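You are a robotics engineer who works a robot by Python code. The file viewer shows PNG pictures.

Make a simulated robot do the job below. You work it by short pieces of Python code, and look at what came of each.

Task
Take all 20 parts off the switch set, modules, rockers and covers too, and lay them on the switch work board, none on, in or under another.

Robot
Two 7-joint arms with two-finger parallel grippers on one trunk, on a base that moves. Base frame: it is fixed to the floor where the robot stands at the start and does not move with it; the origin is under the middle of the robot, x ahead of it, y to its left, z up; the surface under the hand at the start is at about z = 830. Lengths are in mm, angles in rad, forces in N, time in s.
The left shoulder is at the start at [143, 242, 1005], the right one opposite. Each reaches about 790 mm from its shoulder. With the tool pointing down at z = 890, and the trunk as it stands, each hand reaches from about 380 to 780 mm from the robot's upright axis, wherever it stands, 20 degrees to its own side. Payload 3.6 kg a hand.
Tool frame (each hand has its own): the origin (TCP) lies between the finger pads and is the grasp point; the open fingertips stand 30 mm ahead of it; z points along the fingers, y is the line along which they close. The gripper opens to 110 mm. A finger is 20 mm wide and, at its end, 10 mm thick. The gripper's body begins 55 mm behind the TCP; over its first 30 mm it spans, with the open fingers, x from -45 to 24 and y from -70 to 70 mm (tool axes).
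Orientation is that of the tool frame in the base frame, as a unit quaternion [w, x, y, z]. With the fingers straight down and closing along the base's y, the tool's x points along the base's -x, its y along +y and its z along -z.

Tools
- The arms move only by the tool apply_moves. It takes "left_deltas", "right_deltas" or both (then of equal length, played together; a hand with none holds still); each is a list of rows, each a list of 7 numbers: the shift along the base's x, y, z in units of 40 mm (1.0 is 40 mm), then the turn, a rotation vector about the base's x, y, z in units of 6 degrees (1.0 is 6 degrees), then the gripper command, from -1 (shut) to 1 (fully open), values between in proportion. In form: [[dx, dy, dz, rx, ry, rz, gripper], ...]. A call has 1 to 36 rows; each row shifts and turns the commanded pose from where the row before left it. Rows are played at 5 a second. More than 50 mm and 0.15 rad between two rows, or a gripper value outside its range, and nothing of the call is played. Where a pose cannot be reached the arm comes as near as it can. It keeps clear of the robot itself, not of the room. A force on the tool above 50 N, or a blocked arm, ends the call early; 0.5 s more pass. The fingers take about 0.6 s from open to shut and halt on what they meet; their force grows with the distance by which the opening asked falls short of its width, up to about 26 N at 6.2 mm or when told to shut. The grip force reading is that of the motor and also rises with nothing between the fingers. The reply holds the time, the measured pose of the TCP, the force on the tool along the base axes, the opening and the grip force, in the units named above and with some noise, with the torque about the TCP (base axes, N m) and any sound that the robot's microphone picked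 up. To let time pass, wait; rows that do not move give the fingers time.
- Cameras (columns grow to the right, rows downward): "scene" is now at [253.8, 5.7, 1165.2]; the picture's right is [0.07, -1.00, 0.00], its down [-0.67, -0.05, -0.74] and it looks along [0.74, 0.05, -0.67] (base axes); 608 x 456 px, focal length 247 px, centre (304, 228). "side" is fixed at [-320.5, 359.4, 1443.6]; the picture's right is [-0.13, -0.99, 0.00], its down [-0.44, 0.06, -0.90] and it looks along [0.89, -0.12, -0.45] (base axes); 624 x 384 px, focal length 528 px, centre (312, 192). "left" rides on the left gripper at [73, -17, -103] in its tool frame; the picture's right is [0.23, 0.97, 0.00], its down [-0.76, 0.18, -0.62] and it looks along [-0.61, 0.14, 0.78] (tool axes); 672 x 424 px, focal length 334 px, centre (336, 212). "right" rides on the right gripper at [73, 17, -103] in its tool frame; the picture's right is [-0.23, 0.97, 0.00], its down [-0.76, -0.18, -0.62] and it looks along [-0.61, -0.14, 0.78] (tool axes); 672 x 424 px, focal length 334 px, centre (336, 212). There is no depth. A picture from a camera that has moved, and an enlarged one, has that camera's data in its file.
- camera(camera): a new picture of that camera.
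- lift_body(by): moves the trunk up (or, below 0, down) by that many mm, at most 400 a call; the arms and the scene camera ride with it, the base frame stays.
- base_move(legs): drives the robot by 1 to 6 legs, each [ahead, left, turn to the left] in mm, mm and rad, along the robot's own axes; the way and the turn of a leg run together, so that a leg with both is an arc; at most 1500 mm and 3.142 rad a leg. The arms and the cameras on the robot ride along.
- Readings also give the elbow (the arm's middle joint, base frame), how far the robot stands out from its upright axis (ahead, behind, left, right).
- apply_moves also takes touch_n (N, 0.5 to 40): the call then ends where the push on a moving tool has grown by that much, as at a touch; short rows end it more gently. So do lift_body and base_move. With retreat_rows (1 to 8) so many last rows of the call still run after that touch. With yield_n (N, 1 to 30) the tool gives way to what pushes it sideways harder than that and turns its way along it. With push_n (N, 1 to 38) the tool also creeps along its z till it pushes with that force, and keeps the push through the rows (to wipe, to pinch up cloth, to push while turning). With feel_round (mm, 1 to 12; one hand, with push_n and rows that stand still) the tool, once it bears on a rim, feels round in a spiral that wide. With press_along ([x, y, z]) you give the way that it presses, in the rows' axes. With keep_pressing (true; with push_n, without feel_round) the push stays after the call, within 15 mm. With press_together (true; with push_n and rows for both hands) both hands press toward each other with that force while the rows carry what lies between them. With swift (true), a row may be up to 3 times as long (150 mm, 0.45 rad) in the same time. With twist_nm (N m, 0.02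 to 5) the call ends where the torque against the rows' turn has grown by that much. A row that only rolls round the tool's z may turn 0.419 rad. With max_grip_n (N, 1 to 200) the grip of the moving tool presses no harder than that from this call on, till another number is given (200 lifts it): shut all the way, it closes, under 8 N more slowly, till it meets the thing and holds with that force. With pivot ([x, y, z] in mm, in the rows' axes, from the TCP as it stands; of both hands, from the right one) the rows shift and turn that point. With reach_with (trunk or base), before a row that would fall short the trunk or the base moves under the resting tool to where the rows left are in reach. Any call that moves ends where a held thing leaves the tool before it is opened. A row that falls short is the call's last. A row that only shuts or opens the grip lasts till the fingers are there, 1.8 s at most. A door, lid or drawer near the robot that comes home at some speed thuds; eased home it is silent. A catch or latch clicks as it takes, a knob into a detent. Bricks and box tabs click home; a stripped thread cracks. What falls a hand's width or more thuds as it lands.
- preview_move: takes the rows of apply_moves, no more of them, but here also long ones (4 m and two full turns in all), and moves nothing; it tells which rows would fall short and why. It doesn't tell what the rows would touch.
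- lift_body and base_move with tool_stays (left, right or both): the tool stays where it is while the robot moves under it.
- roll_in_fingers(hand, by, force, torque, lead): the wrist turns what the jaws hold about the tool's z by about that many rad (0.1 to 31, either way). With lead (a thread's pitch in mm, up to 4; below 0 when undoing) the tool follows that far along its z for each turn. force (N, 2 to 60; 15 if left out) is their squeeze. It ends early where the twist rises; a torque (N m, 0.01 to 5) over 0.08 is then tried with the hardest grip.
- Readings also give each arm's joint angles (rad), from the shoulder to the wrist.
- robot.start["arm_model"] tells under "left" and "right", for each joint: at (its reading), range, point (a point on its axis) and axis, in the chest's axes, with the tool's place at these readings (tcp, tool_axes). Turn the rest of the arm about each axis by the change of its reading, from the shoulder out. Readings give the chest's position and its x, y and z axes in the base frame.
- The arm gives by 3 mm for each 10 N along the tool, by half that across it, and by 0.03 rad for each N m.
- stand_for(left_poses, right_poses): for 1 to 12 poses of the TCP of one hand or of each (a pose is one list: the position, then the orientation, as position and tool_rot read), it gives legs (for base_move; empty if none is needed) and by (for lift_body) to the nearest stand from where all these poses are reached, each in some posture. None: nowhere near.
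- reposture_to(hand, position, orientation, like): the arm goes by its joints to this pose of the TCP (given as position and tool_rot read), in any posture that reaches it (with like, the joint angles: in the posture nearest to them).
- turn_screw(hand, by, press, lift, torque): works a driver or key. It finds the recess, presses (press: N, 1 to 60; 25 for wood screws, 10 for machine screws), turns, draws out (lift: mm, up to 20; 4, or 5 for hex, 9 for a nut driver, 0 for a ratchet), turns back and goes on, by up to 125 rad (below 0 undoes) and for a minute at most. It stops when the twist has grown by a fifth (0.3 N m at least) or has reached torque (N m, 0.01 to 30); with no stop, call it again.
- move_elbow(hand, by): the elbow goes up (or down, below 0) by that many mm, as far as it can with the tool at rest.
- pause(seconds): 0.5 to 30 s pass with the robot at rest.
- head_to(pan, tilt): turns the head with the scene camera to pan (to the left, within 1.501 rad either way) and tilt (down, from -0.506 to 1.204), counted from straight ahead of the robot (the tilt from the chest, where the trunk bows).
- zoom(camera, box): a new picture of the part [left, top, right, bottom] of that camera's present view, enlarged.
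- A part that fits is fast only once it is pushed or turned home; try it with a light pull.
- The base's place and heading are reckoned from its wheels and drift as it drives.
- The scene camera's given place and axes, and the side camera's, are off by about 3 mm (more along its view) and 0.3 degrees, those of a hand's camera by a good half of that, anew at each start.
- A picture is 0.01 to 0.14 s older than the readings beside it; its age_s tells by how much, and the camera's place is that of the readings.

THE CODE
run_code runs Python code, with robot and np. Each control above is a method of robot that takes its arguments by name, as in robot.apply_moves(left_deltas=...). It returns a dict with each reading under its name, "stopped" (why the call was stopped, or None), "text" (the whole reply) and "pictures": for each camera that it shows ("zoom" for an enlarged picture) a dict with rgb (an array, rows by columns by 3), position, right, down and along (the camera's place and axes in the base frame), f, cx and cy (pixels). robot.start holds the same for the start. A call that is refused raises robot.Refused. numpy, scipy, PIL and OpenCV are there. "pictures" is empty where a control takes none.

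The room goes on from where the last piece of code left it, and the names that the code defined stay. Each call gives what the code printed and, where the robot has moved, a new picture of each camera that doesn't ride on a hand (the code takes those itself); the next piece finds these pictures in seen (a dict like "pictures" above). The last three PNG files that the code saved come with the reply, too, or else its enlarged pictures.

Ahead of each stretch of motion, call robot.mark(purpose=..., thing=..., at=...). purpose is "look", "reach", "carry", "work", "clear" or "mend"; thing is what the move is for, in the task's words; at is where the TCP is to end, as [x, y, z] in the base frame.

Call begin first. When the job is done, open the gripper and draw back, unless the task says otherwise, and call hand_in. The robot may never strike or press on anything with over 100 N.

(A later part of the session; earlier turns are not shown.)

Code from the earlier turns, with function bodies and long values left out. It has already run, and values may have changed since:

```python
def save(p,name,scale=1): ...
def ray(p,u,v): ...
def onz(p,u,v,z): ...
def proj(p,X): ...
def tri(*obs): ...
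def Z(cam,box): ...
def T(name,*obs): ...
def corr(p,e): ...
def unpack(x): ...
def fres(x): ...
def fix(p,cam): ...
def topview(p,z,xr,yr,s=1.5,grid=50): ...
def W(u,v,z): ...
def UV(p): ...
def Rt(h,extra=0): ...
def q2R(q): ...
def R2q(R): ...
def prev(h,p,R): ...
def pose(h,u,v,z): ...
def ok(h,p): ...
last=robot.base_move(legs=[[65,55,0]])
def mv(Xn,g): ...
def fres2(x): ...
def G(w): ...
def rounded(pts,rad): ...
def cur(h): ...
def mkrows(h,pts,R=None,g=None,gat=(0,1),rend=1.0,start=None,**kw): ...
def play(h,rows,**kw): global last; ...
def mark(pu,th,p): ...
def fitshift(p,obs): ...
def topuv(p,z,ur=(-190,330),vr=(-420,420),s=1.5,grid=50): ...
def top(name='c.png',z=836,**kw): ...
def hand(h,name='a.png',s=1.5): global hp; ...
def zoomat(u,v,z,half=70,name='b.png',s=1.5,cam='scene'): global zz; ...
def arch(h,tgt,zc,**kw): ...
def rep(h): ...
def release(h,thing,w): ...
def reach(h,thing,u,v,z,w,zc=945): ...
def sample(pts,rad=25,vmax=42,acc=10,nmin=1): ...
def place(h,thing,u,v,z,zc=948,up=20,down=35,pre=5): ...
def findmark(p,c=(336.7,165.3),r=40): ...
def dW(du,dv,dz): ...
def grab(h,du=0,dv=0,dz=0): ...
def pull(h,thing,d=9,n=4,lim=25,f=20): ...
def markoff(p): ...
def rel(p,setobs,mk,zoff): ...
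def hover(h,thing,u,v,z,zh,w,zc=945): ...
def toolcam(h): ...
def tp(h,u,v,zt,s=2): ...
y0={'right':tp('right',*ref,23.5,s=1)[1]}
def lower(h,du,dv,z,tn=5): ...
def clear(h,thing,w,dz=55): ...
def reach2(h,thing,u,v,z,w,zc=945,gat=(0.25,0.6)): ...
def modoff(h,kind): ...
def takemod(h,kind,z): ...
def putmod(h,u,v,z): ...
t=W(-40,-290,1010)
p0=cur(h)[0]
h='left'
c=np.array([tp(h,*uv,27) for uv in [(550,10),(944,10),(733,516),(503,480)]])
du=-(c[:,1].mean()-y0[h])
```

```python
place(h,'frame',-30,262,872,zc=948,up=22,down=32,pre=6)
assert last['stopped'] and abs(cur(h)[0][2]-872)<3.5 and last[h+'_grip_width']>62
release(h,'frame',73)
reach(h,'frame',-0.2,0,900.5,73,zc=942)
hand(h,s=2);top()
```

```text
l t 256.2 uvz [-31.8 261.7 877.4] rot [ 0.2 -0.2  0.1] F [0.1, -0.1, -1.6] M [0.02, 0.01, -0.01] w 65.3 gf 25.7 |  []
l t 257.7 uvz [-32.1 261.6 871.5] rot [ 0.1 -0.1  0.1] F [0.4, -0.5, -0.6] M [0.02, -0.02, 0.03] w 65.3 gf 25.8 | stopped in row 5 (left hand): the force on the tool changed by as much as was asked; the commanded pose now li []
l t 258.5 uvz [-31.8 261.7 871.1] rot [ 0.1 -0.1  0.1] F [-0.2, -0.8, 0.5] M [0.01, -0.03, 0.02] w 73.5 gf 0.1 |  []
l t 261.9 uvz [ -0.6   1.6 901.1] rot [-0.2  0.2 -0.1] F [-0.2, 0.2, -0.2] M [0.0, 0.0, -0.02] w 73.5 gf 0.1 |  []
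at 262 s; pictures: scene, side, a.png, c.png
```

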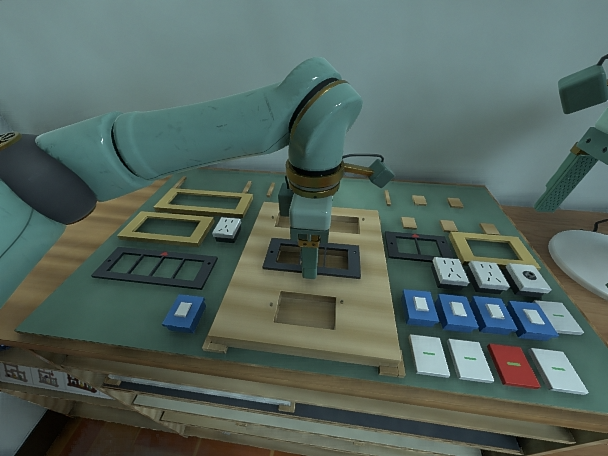

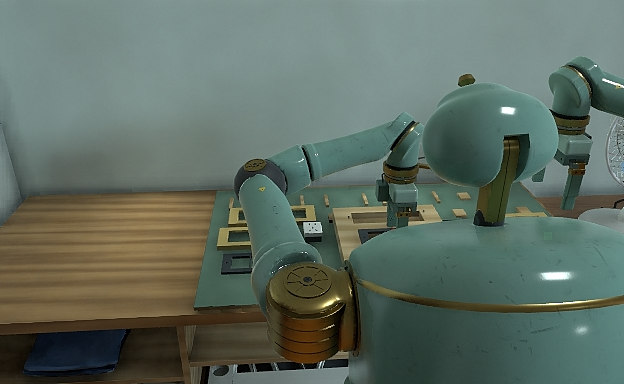

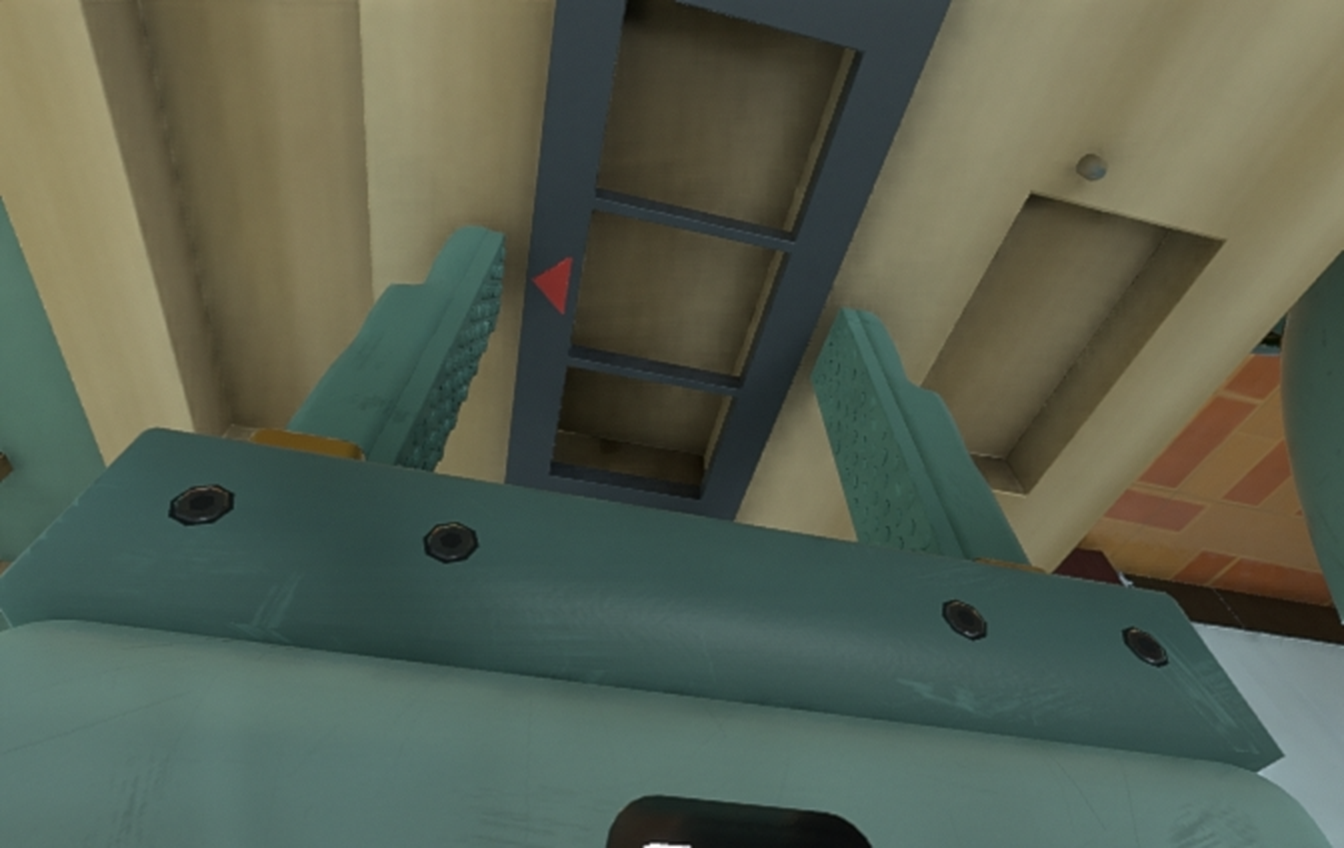

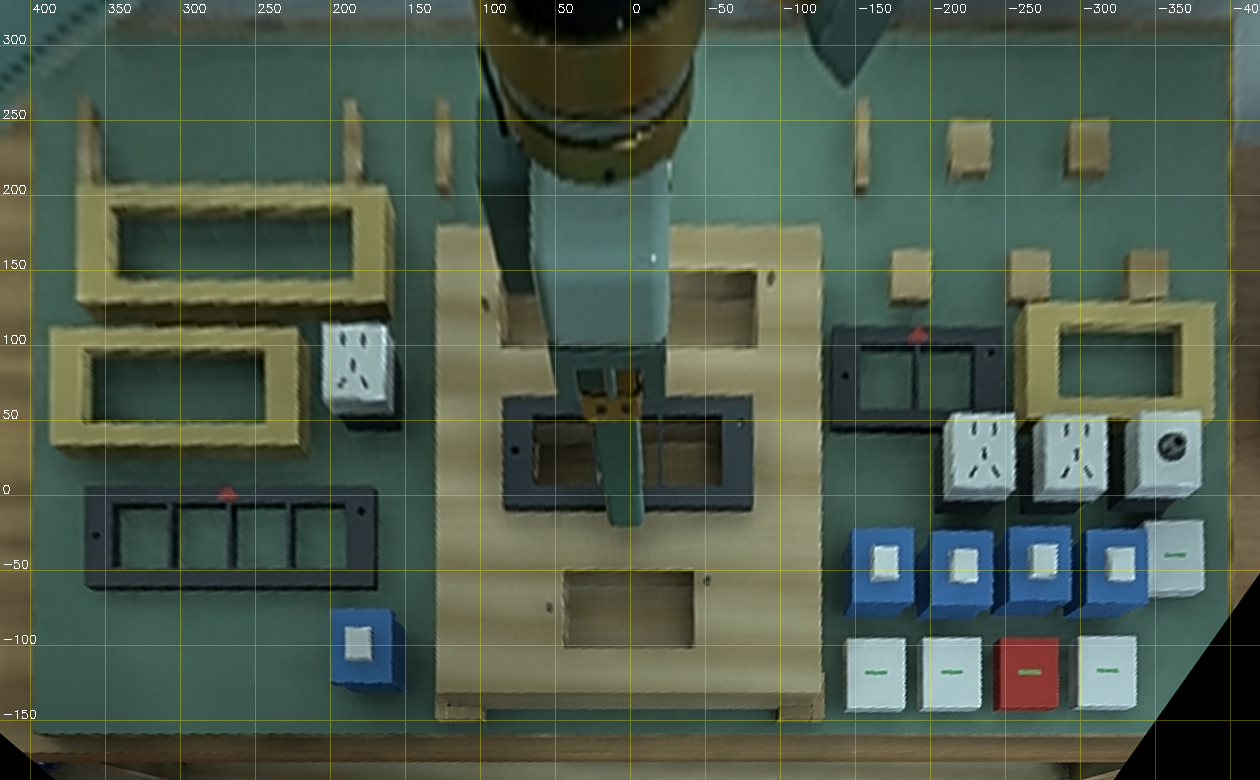

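```python
grab(h,du=-0.2,dz=-1.0);assert 62<last[h+'_grip_width']<69
pull(h,'frame',d=11,n=5,f=26)
assert last['stopped'] is None and last[h+'_grip_width']>62 and abs(last[h+'_wrist_force'][2])<3
place(h,'frame',-115.5,292,871.5,zc=948,up=22,down=32,pre=7)
hand(h);zoomat(-110,280,845,110)
```

```text
l t 262.7 uvz [ -0.2   0.1 900.6] rot [-0.2  0.3  0.1] F [-1.0, 0.0, 0.8] M [-0.02, -0.04, 0.01] w 65.6 gf 3.8 |  []
l t 264.6 uvz [  0.8  -0.1 911.9] rot [-0.2  0.1 -0. ] F [0.3, 0.5, -1.0] M [-0.01, 0.02, 0.01] w 64.9 gf 25.5 |  ['heard: pop']
l t 268.0 uvz [-116.2  292.5  878.3] rot [ 0.   0.  -0.1] F [-0.2, 0.4, -0.8] M [-0.03, 0.02, -0.04] w 64.9 gf 25.7 |  []
l t 269.5 uvz [-116.5  292.3  873.5] rot [ 0.   0.  -0.2] F [0.3, -0.1, 0.0] M [-0.02, 0.0, 0.01] w 64.9 gf 25.4 | stopped in row 5 (left hand): the force on the tool changed by as much as was asked; the commanded pose now li []
at 269 s; pictures: scene, side, a.png, b.png
```

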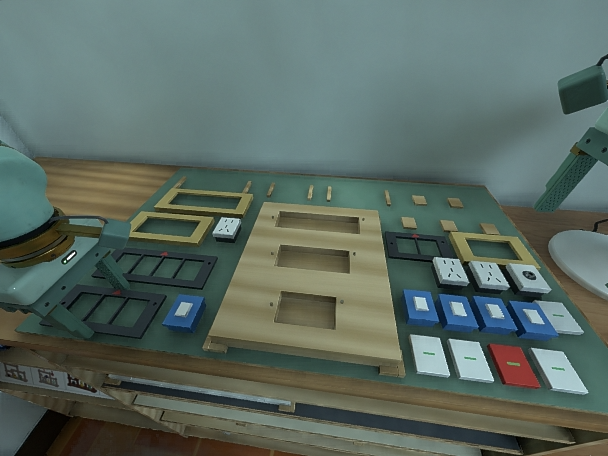

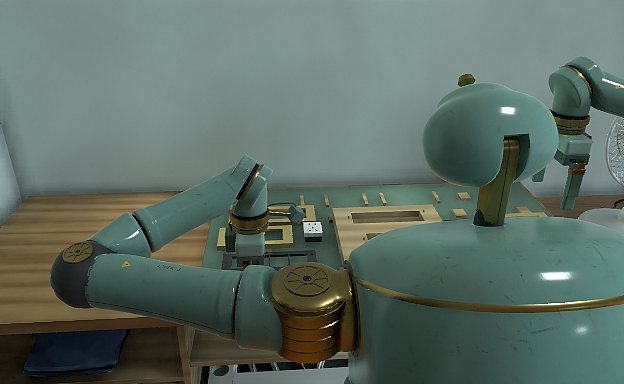

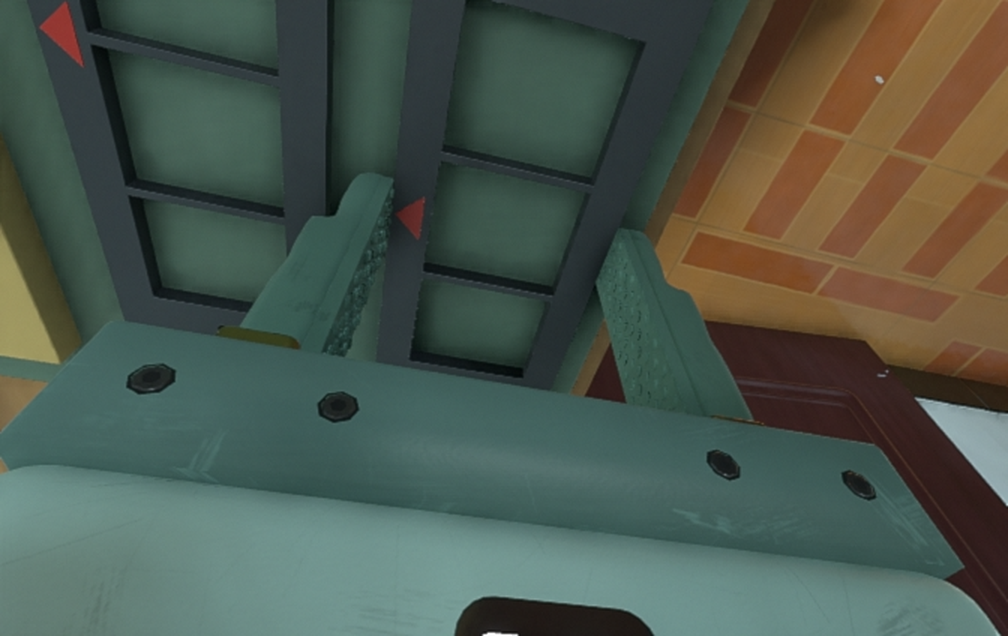

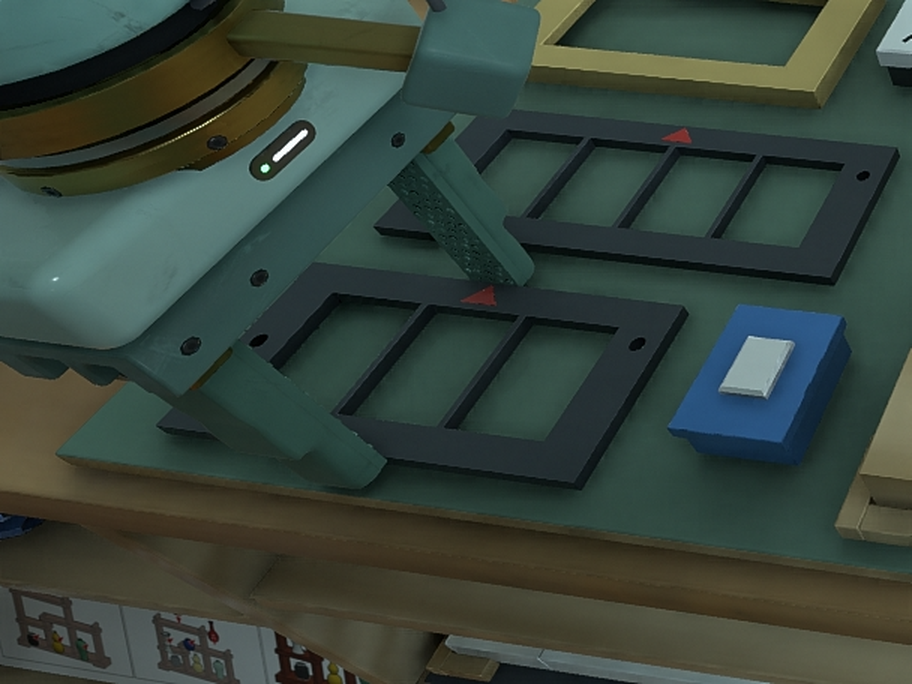

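```python
p0=cur(h)[0];t=np.array([p0[0],p0[1],1040]);mark('clear','frame',t);play(h,[[0,0,0,0,0,0,G(72)]])
play(h,mkrows(h,[t],g=1.0,gat=(.25,.8)))
zoomat(0,260,845,140,'a.png',2);zoomat(-10,-265,845,125,'b.png',2);top()
```

```text
l t 270.1 uvz [-116.6  292.3  873.2] rot [ 0.   0.  -0.1] F [0.1, 0.7, 0.4] M [-0.01, 0.0, 0.0] w 71.9 gf 0.0 |  []
l t 272.2 uvz [-117.3  293.  1038.3] rot [-0.2 -0.1  0.1] F [-0.5, 0.9, 0.3] M [0.0, -0.01, 0.0] w 109.7 gf 0.1 |  []
at 272 s; pictures: scene, side, a.png, b.png, c.png
```

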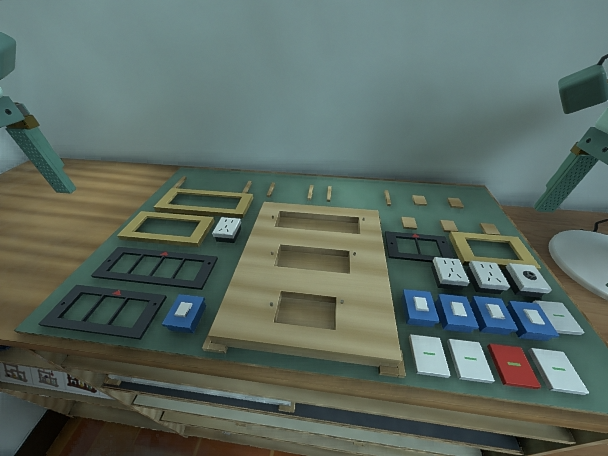

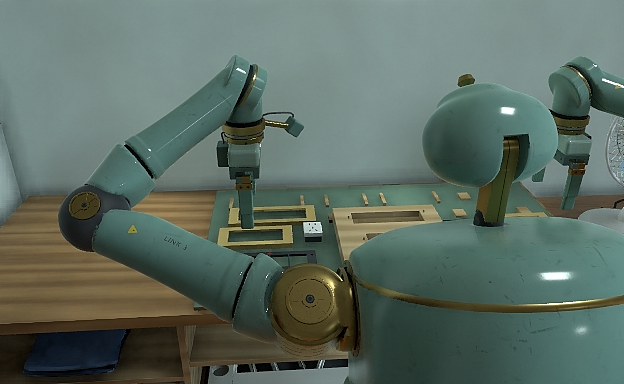

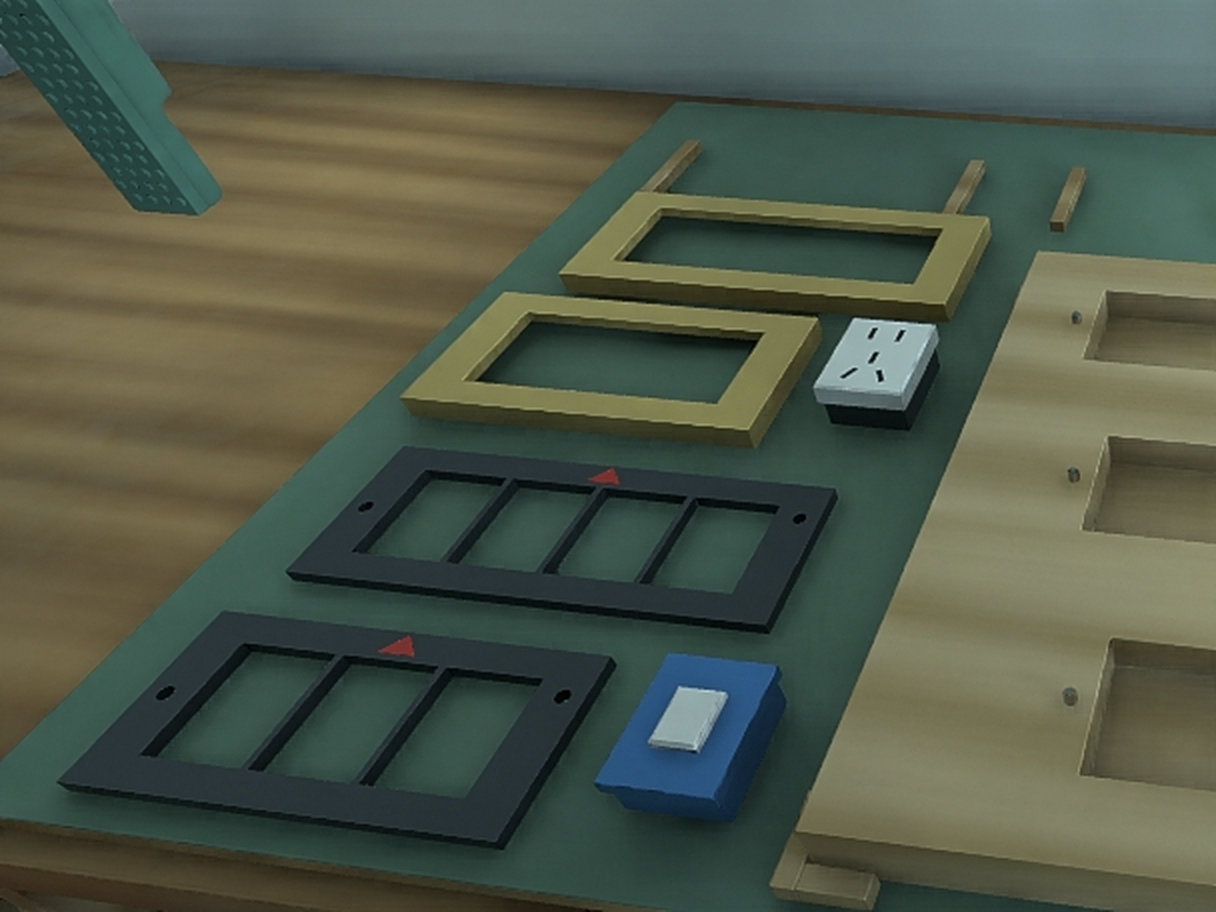

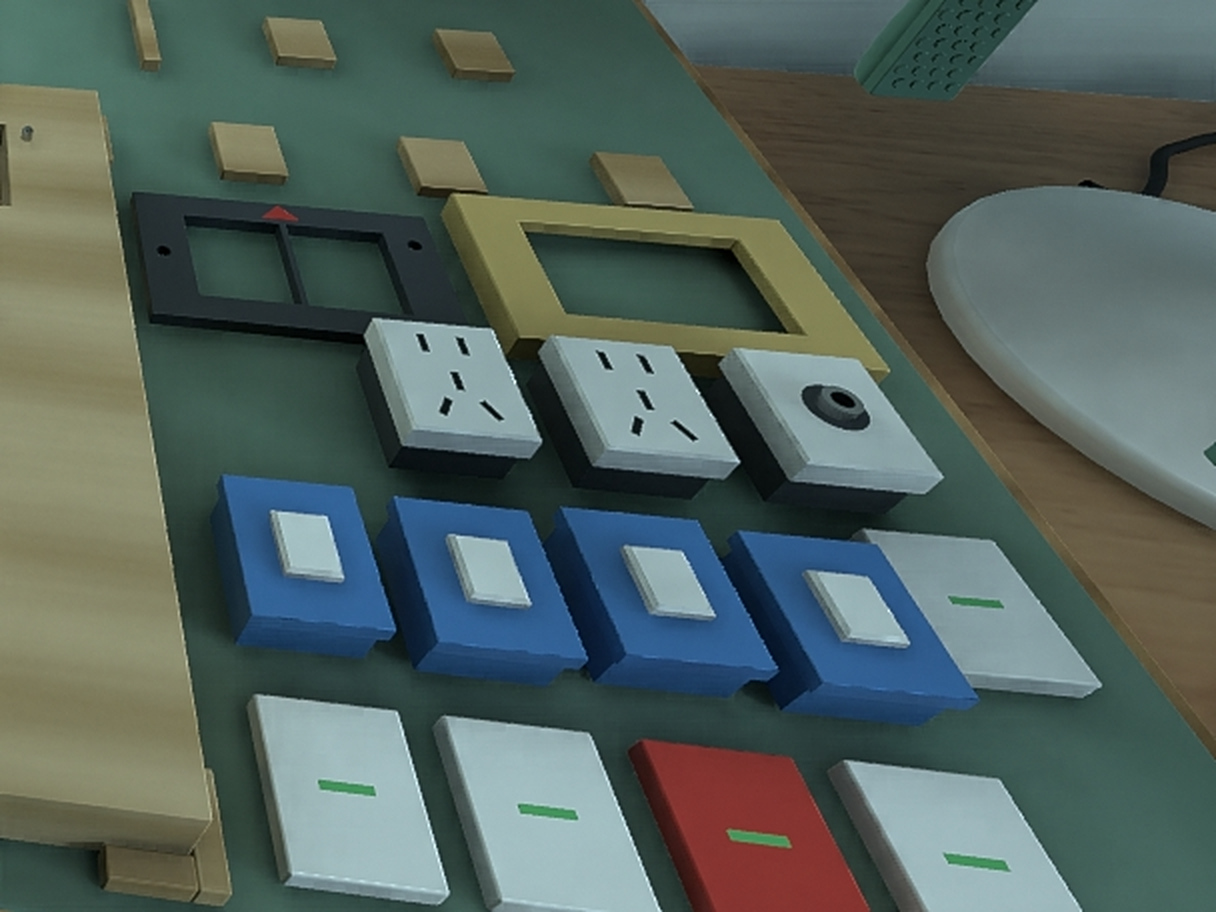

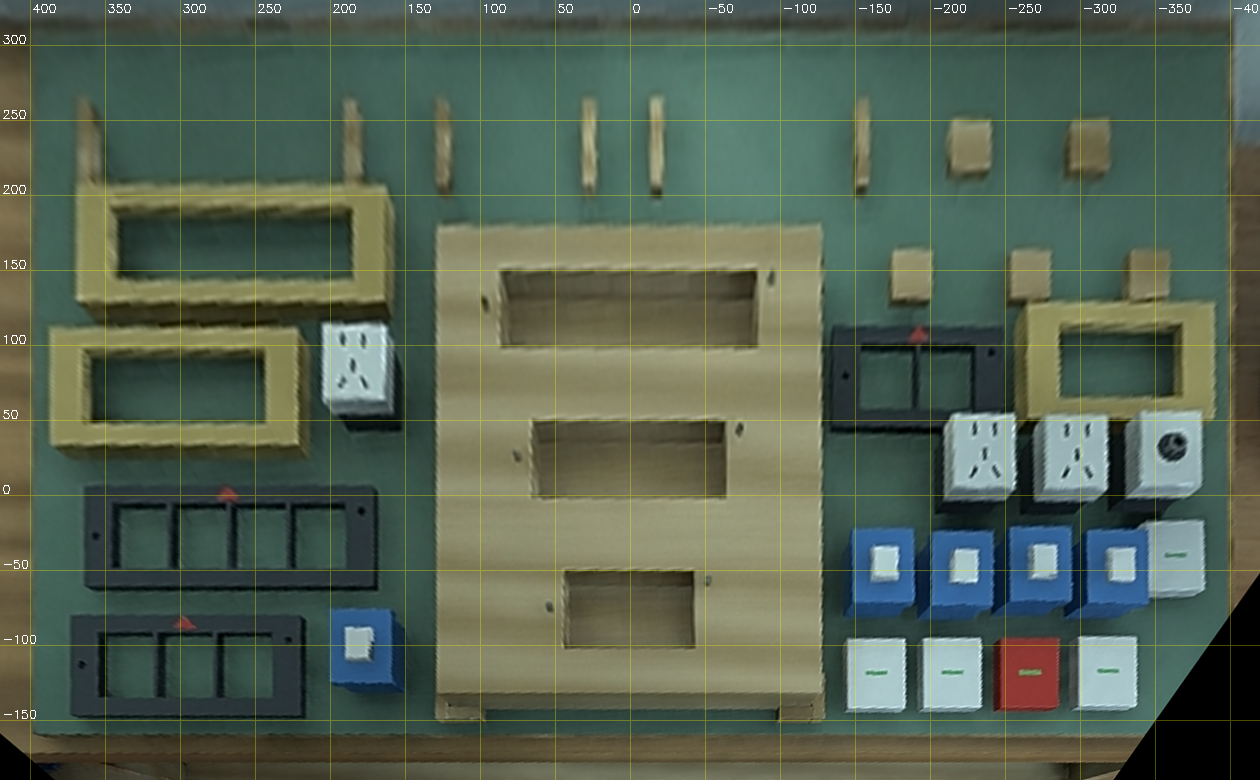

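```python
hand('right','a.png',2);hand('left','b.png',2);save(Z('side',[190,180,400,320]),'c.png',2)
```

```text
at 272 s; pictures: a.png, b.png, c.png
```

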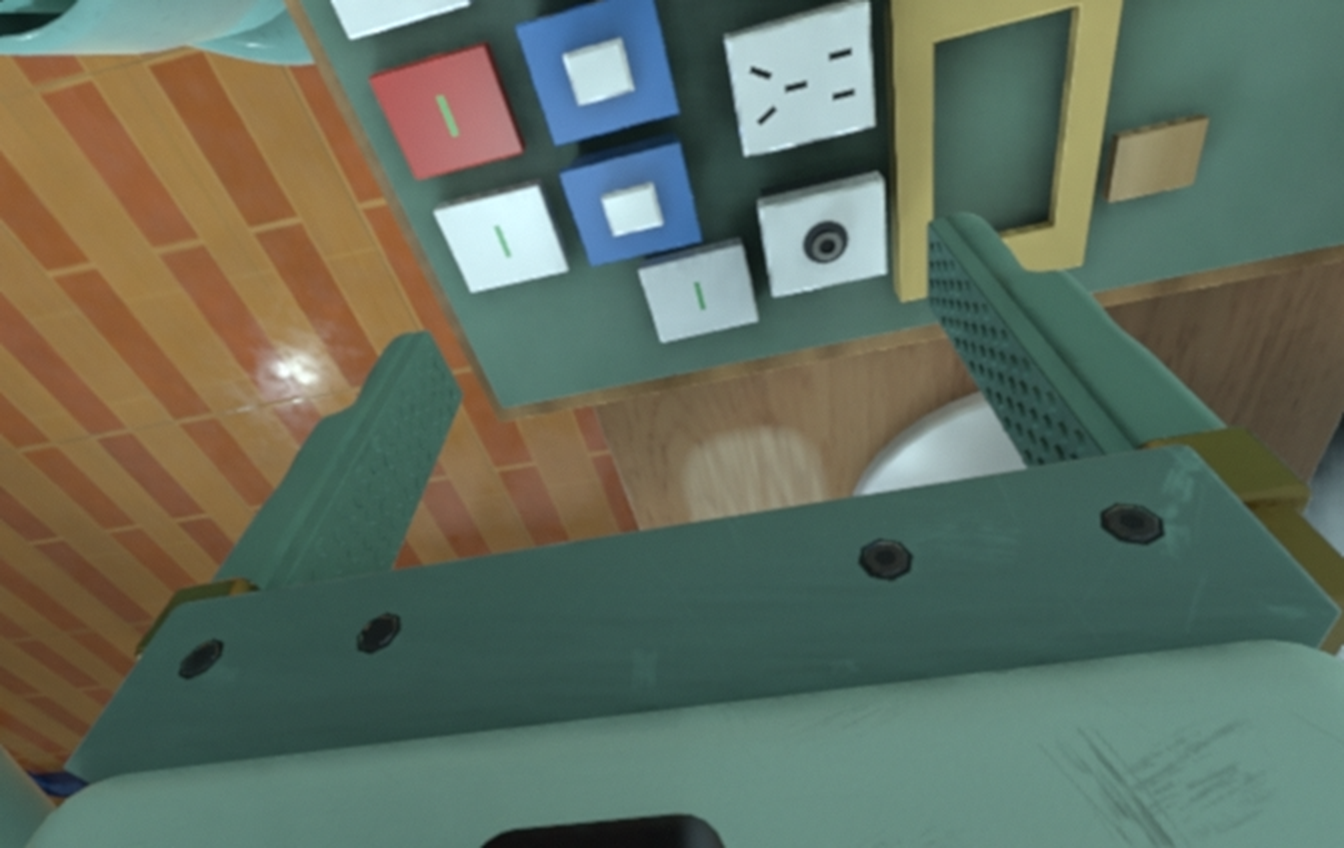

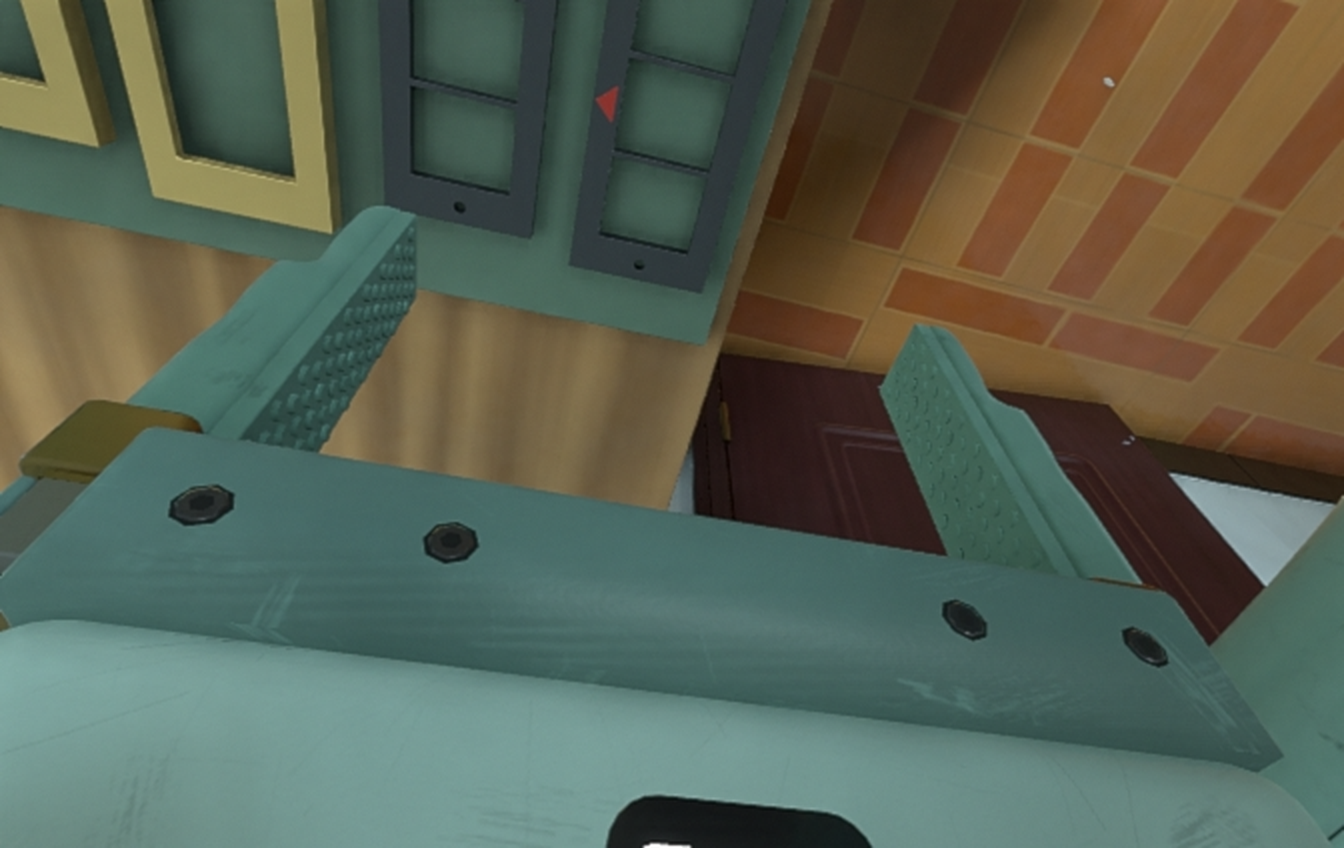

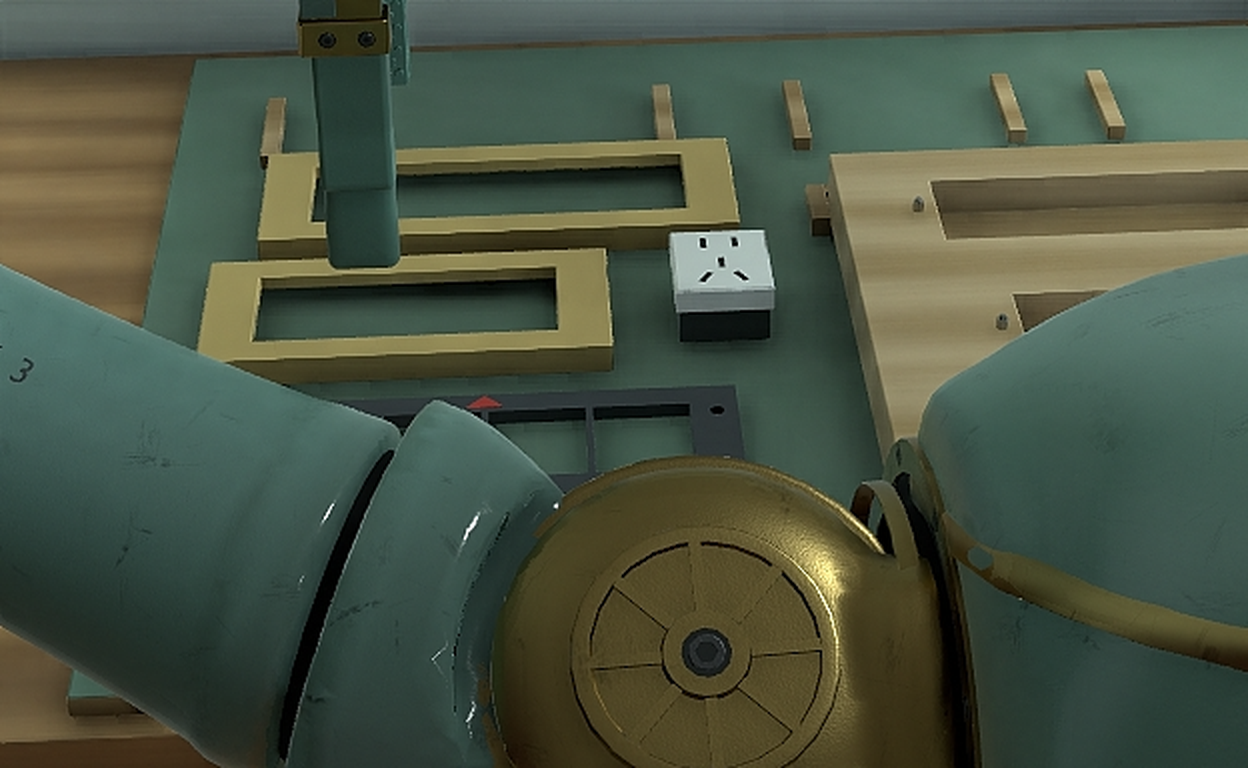

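Request:
hand_in()

```text
Handed in.
```

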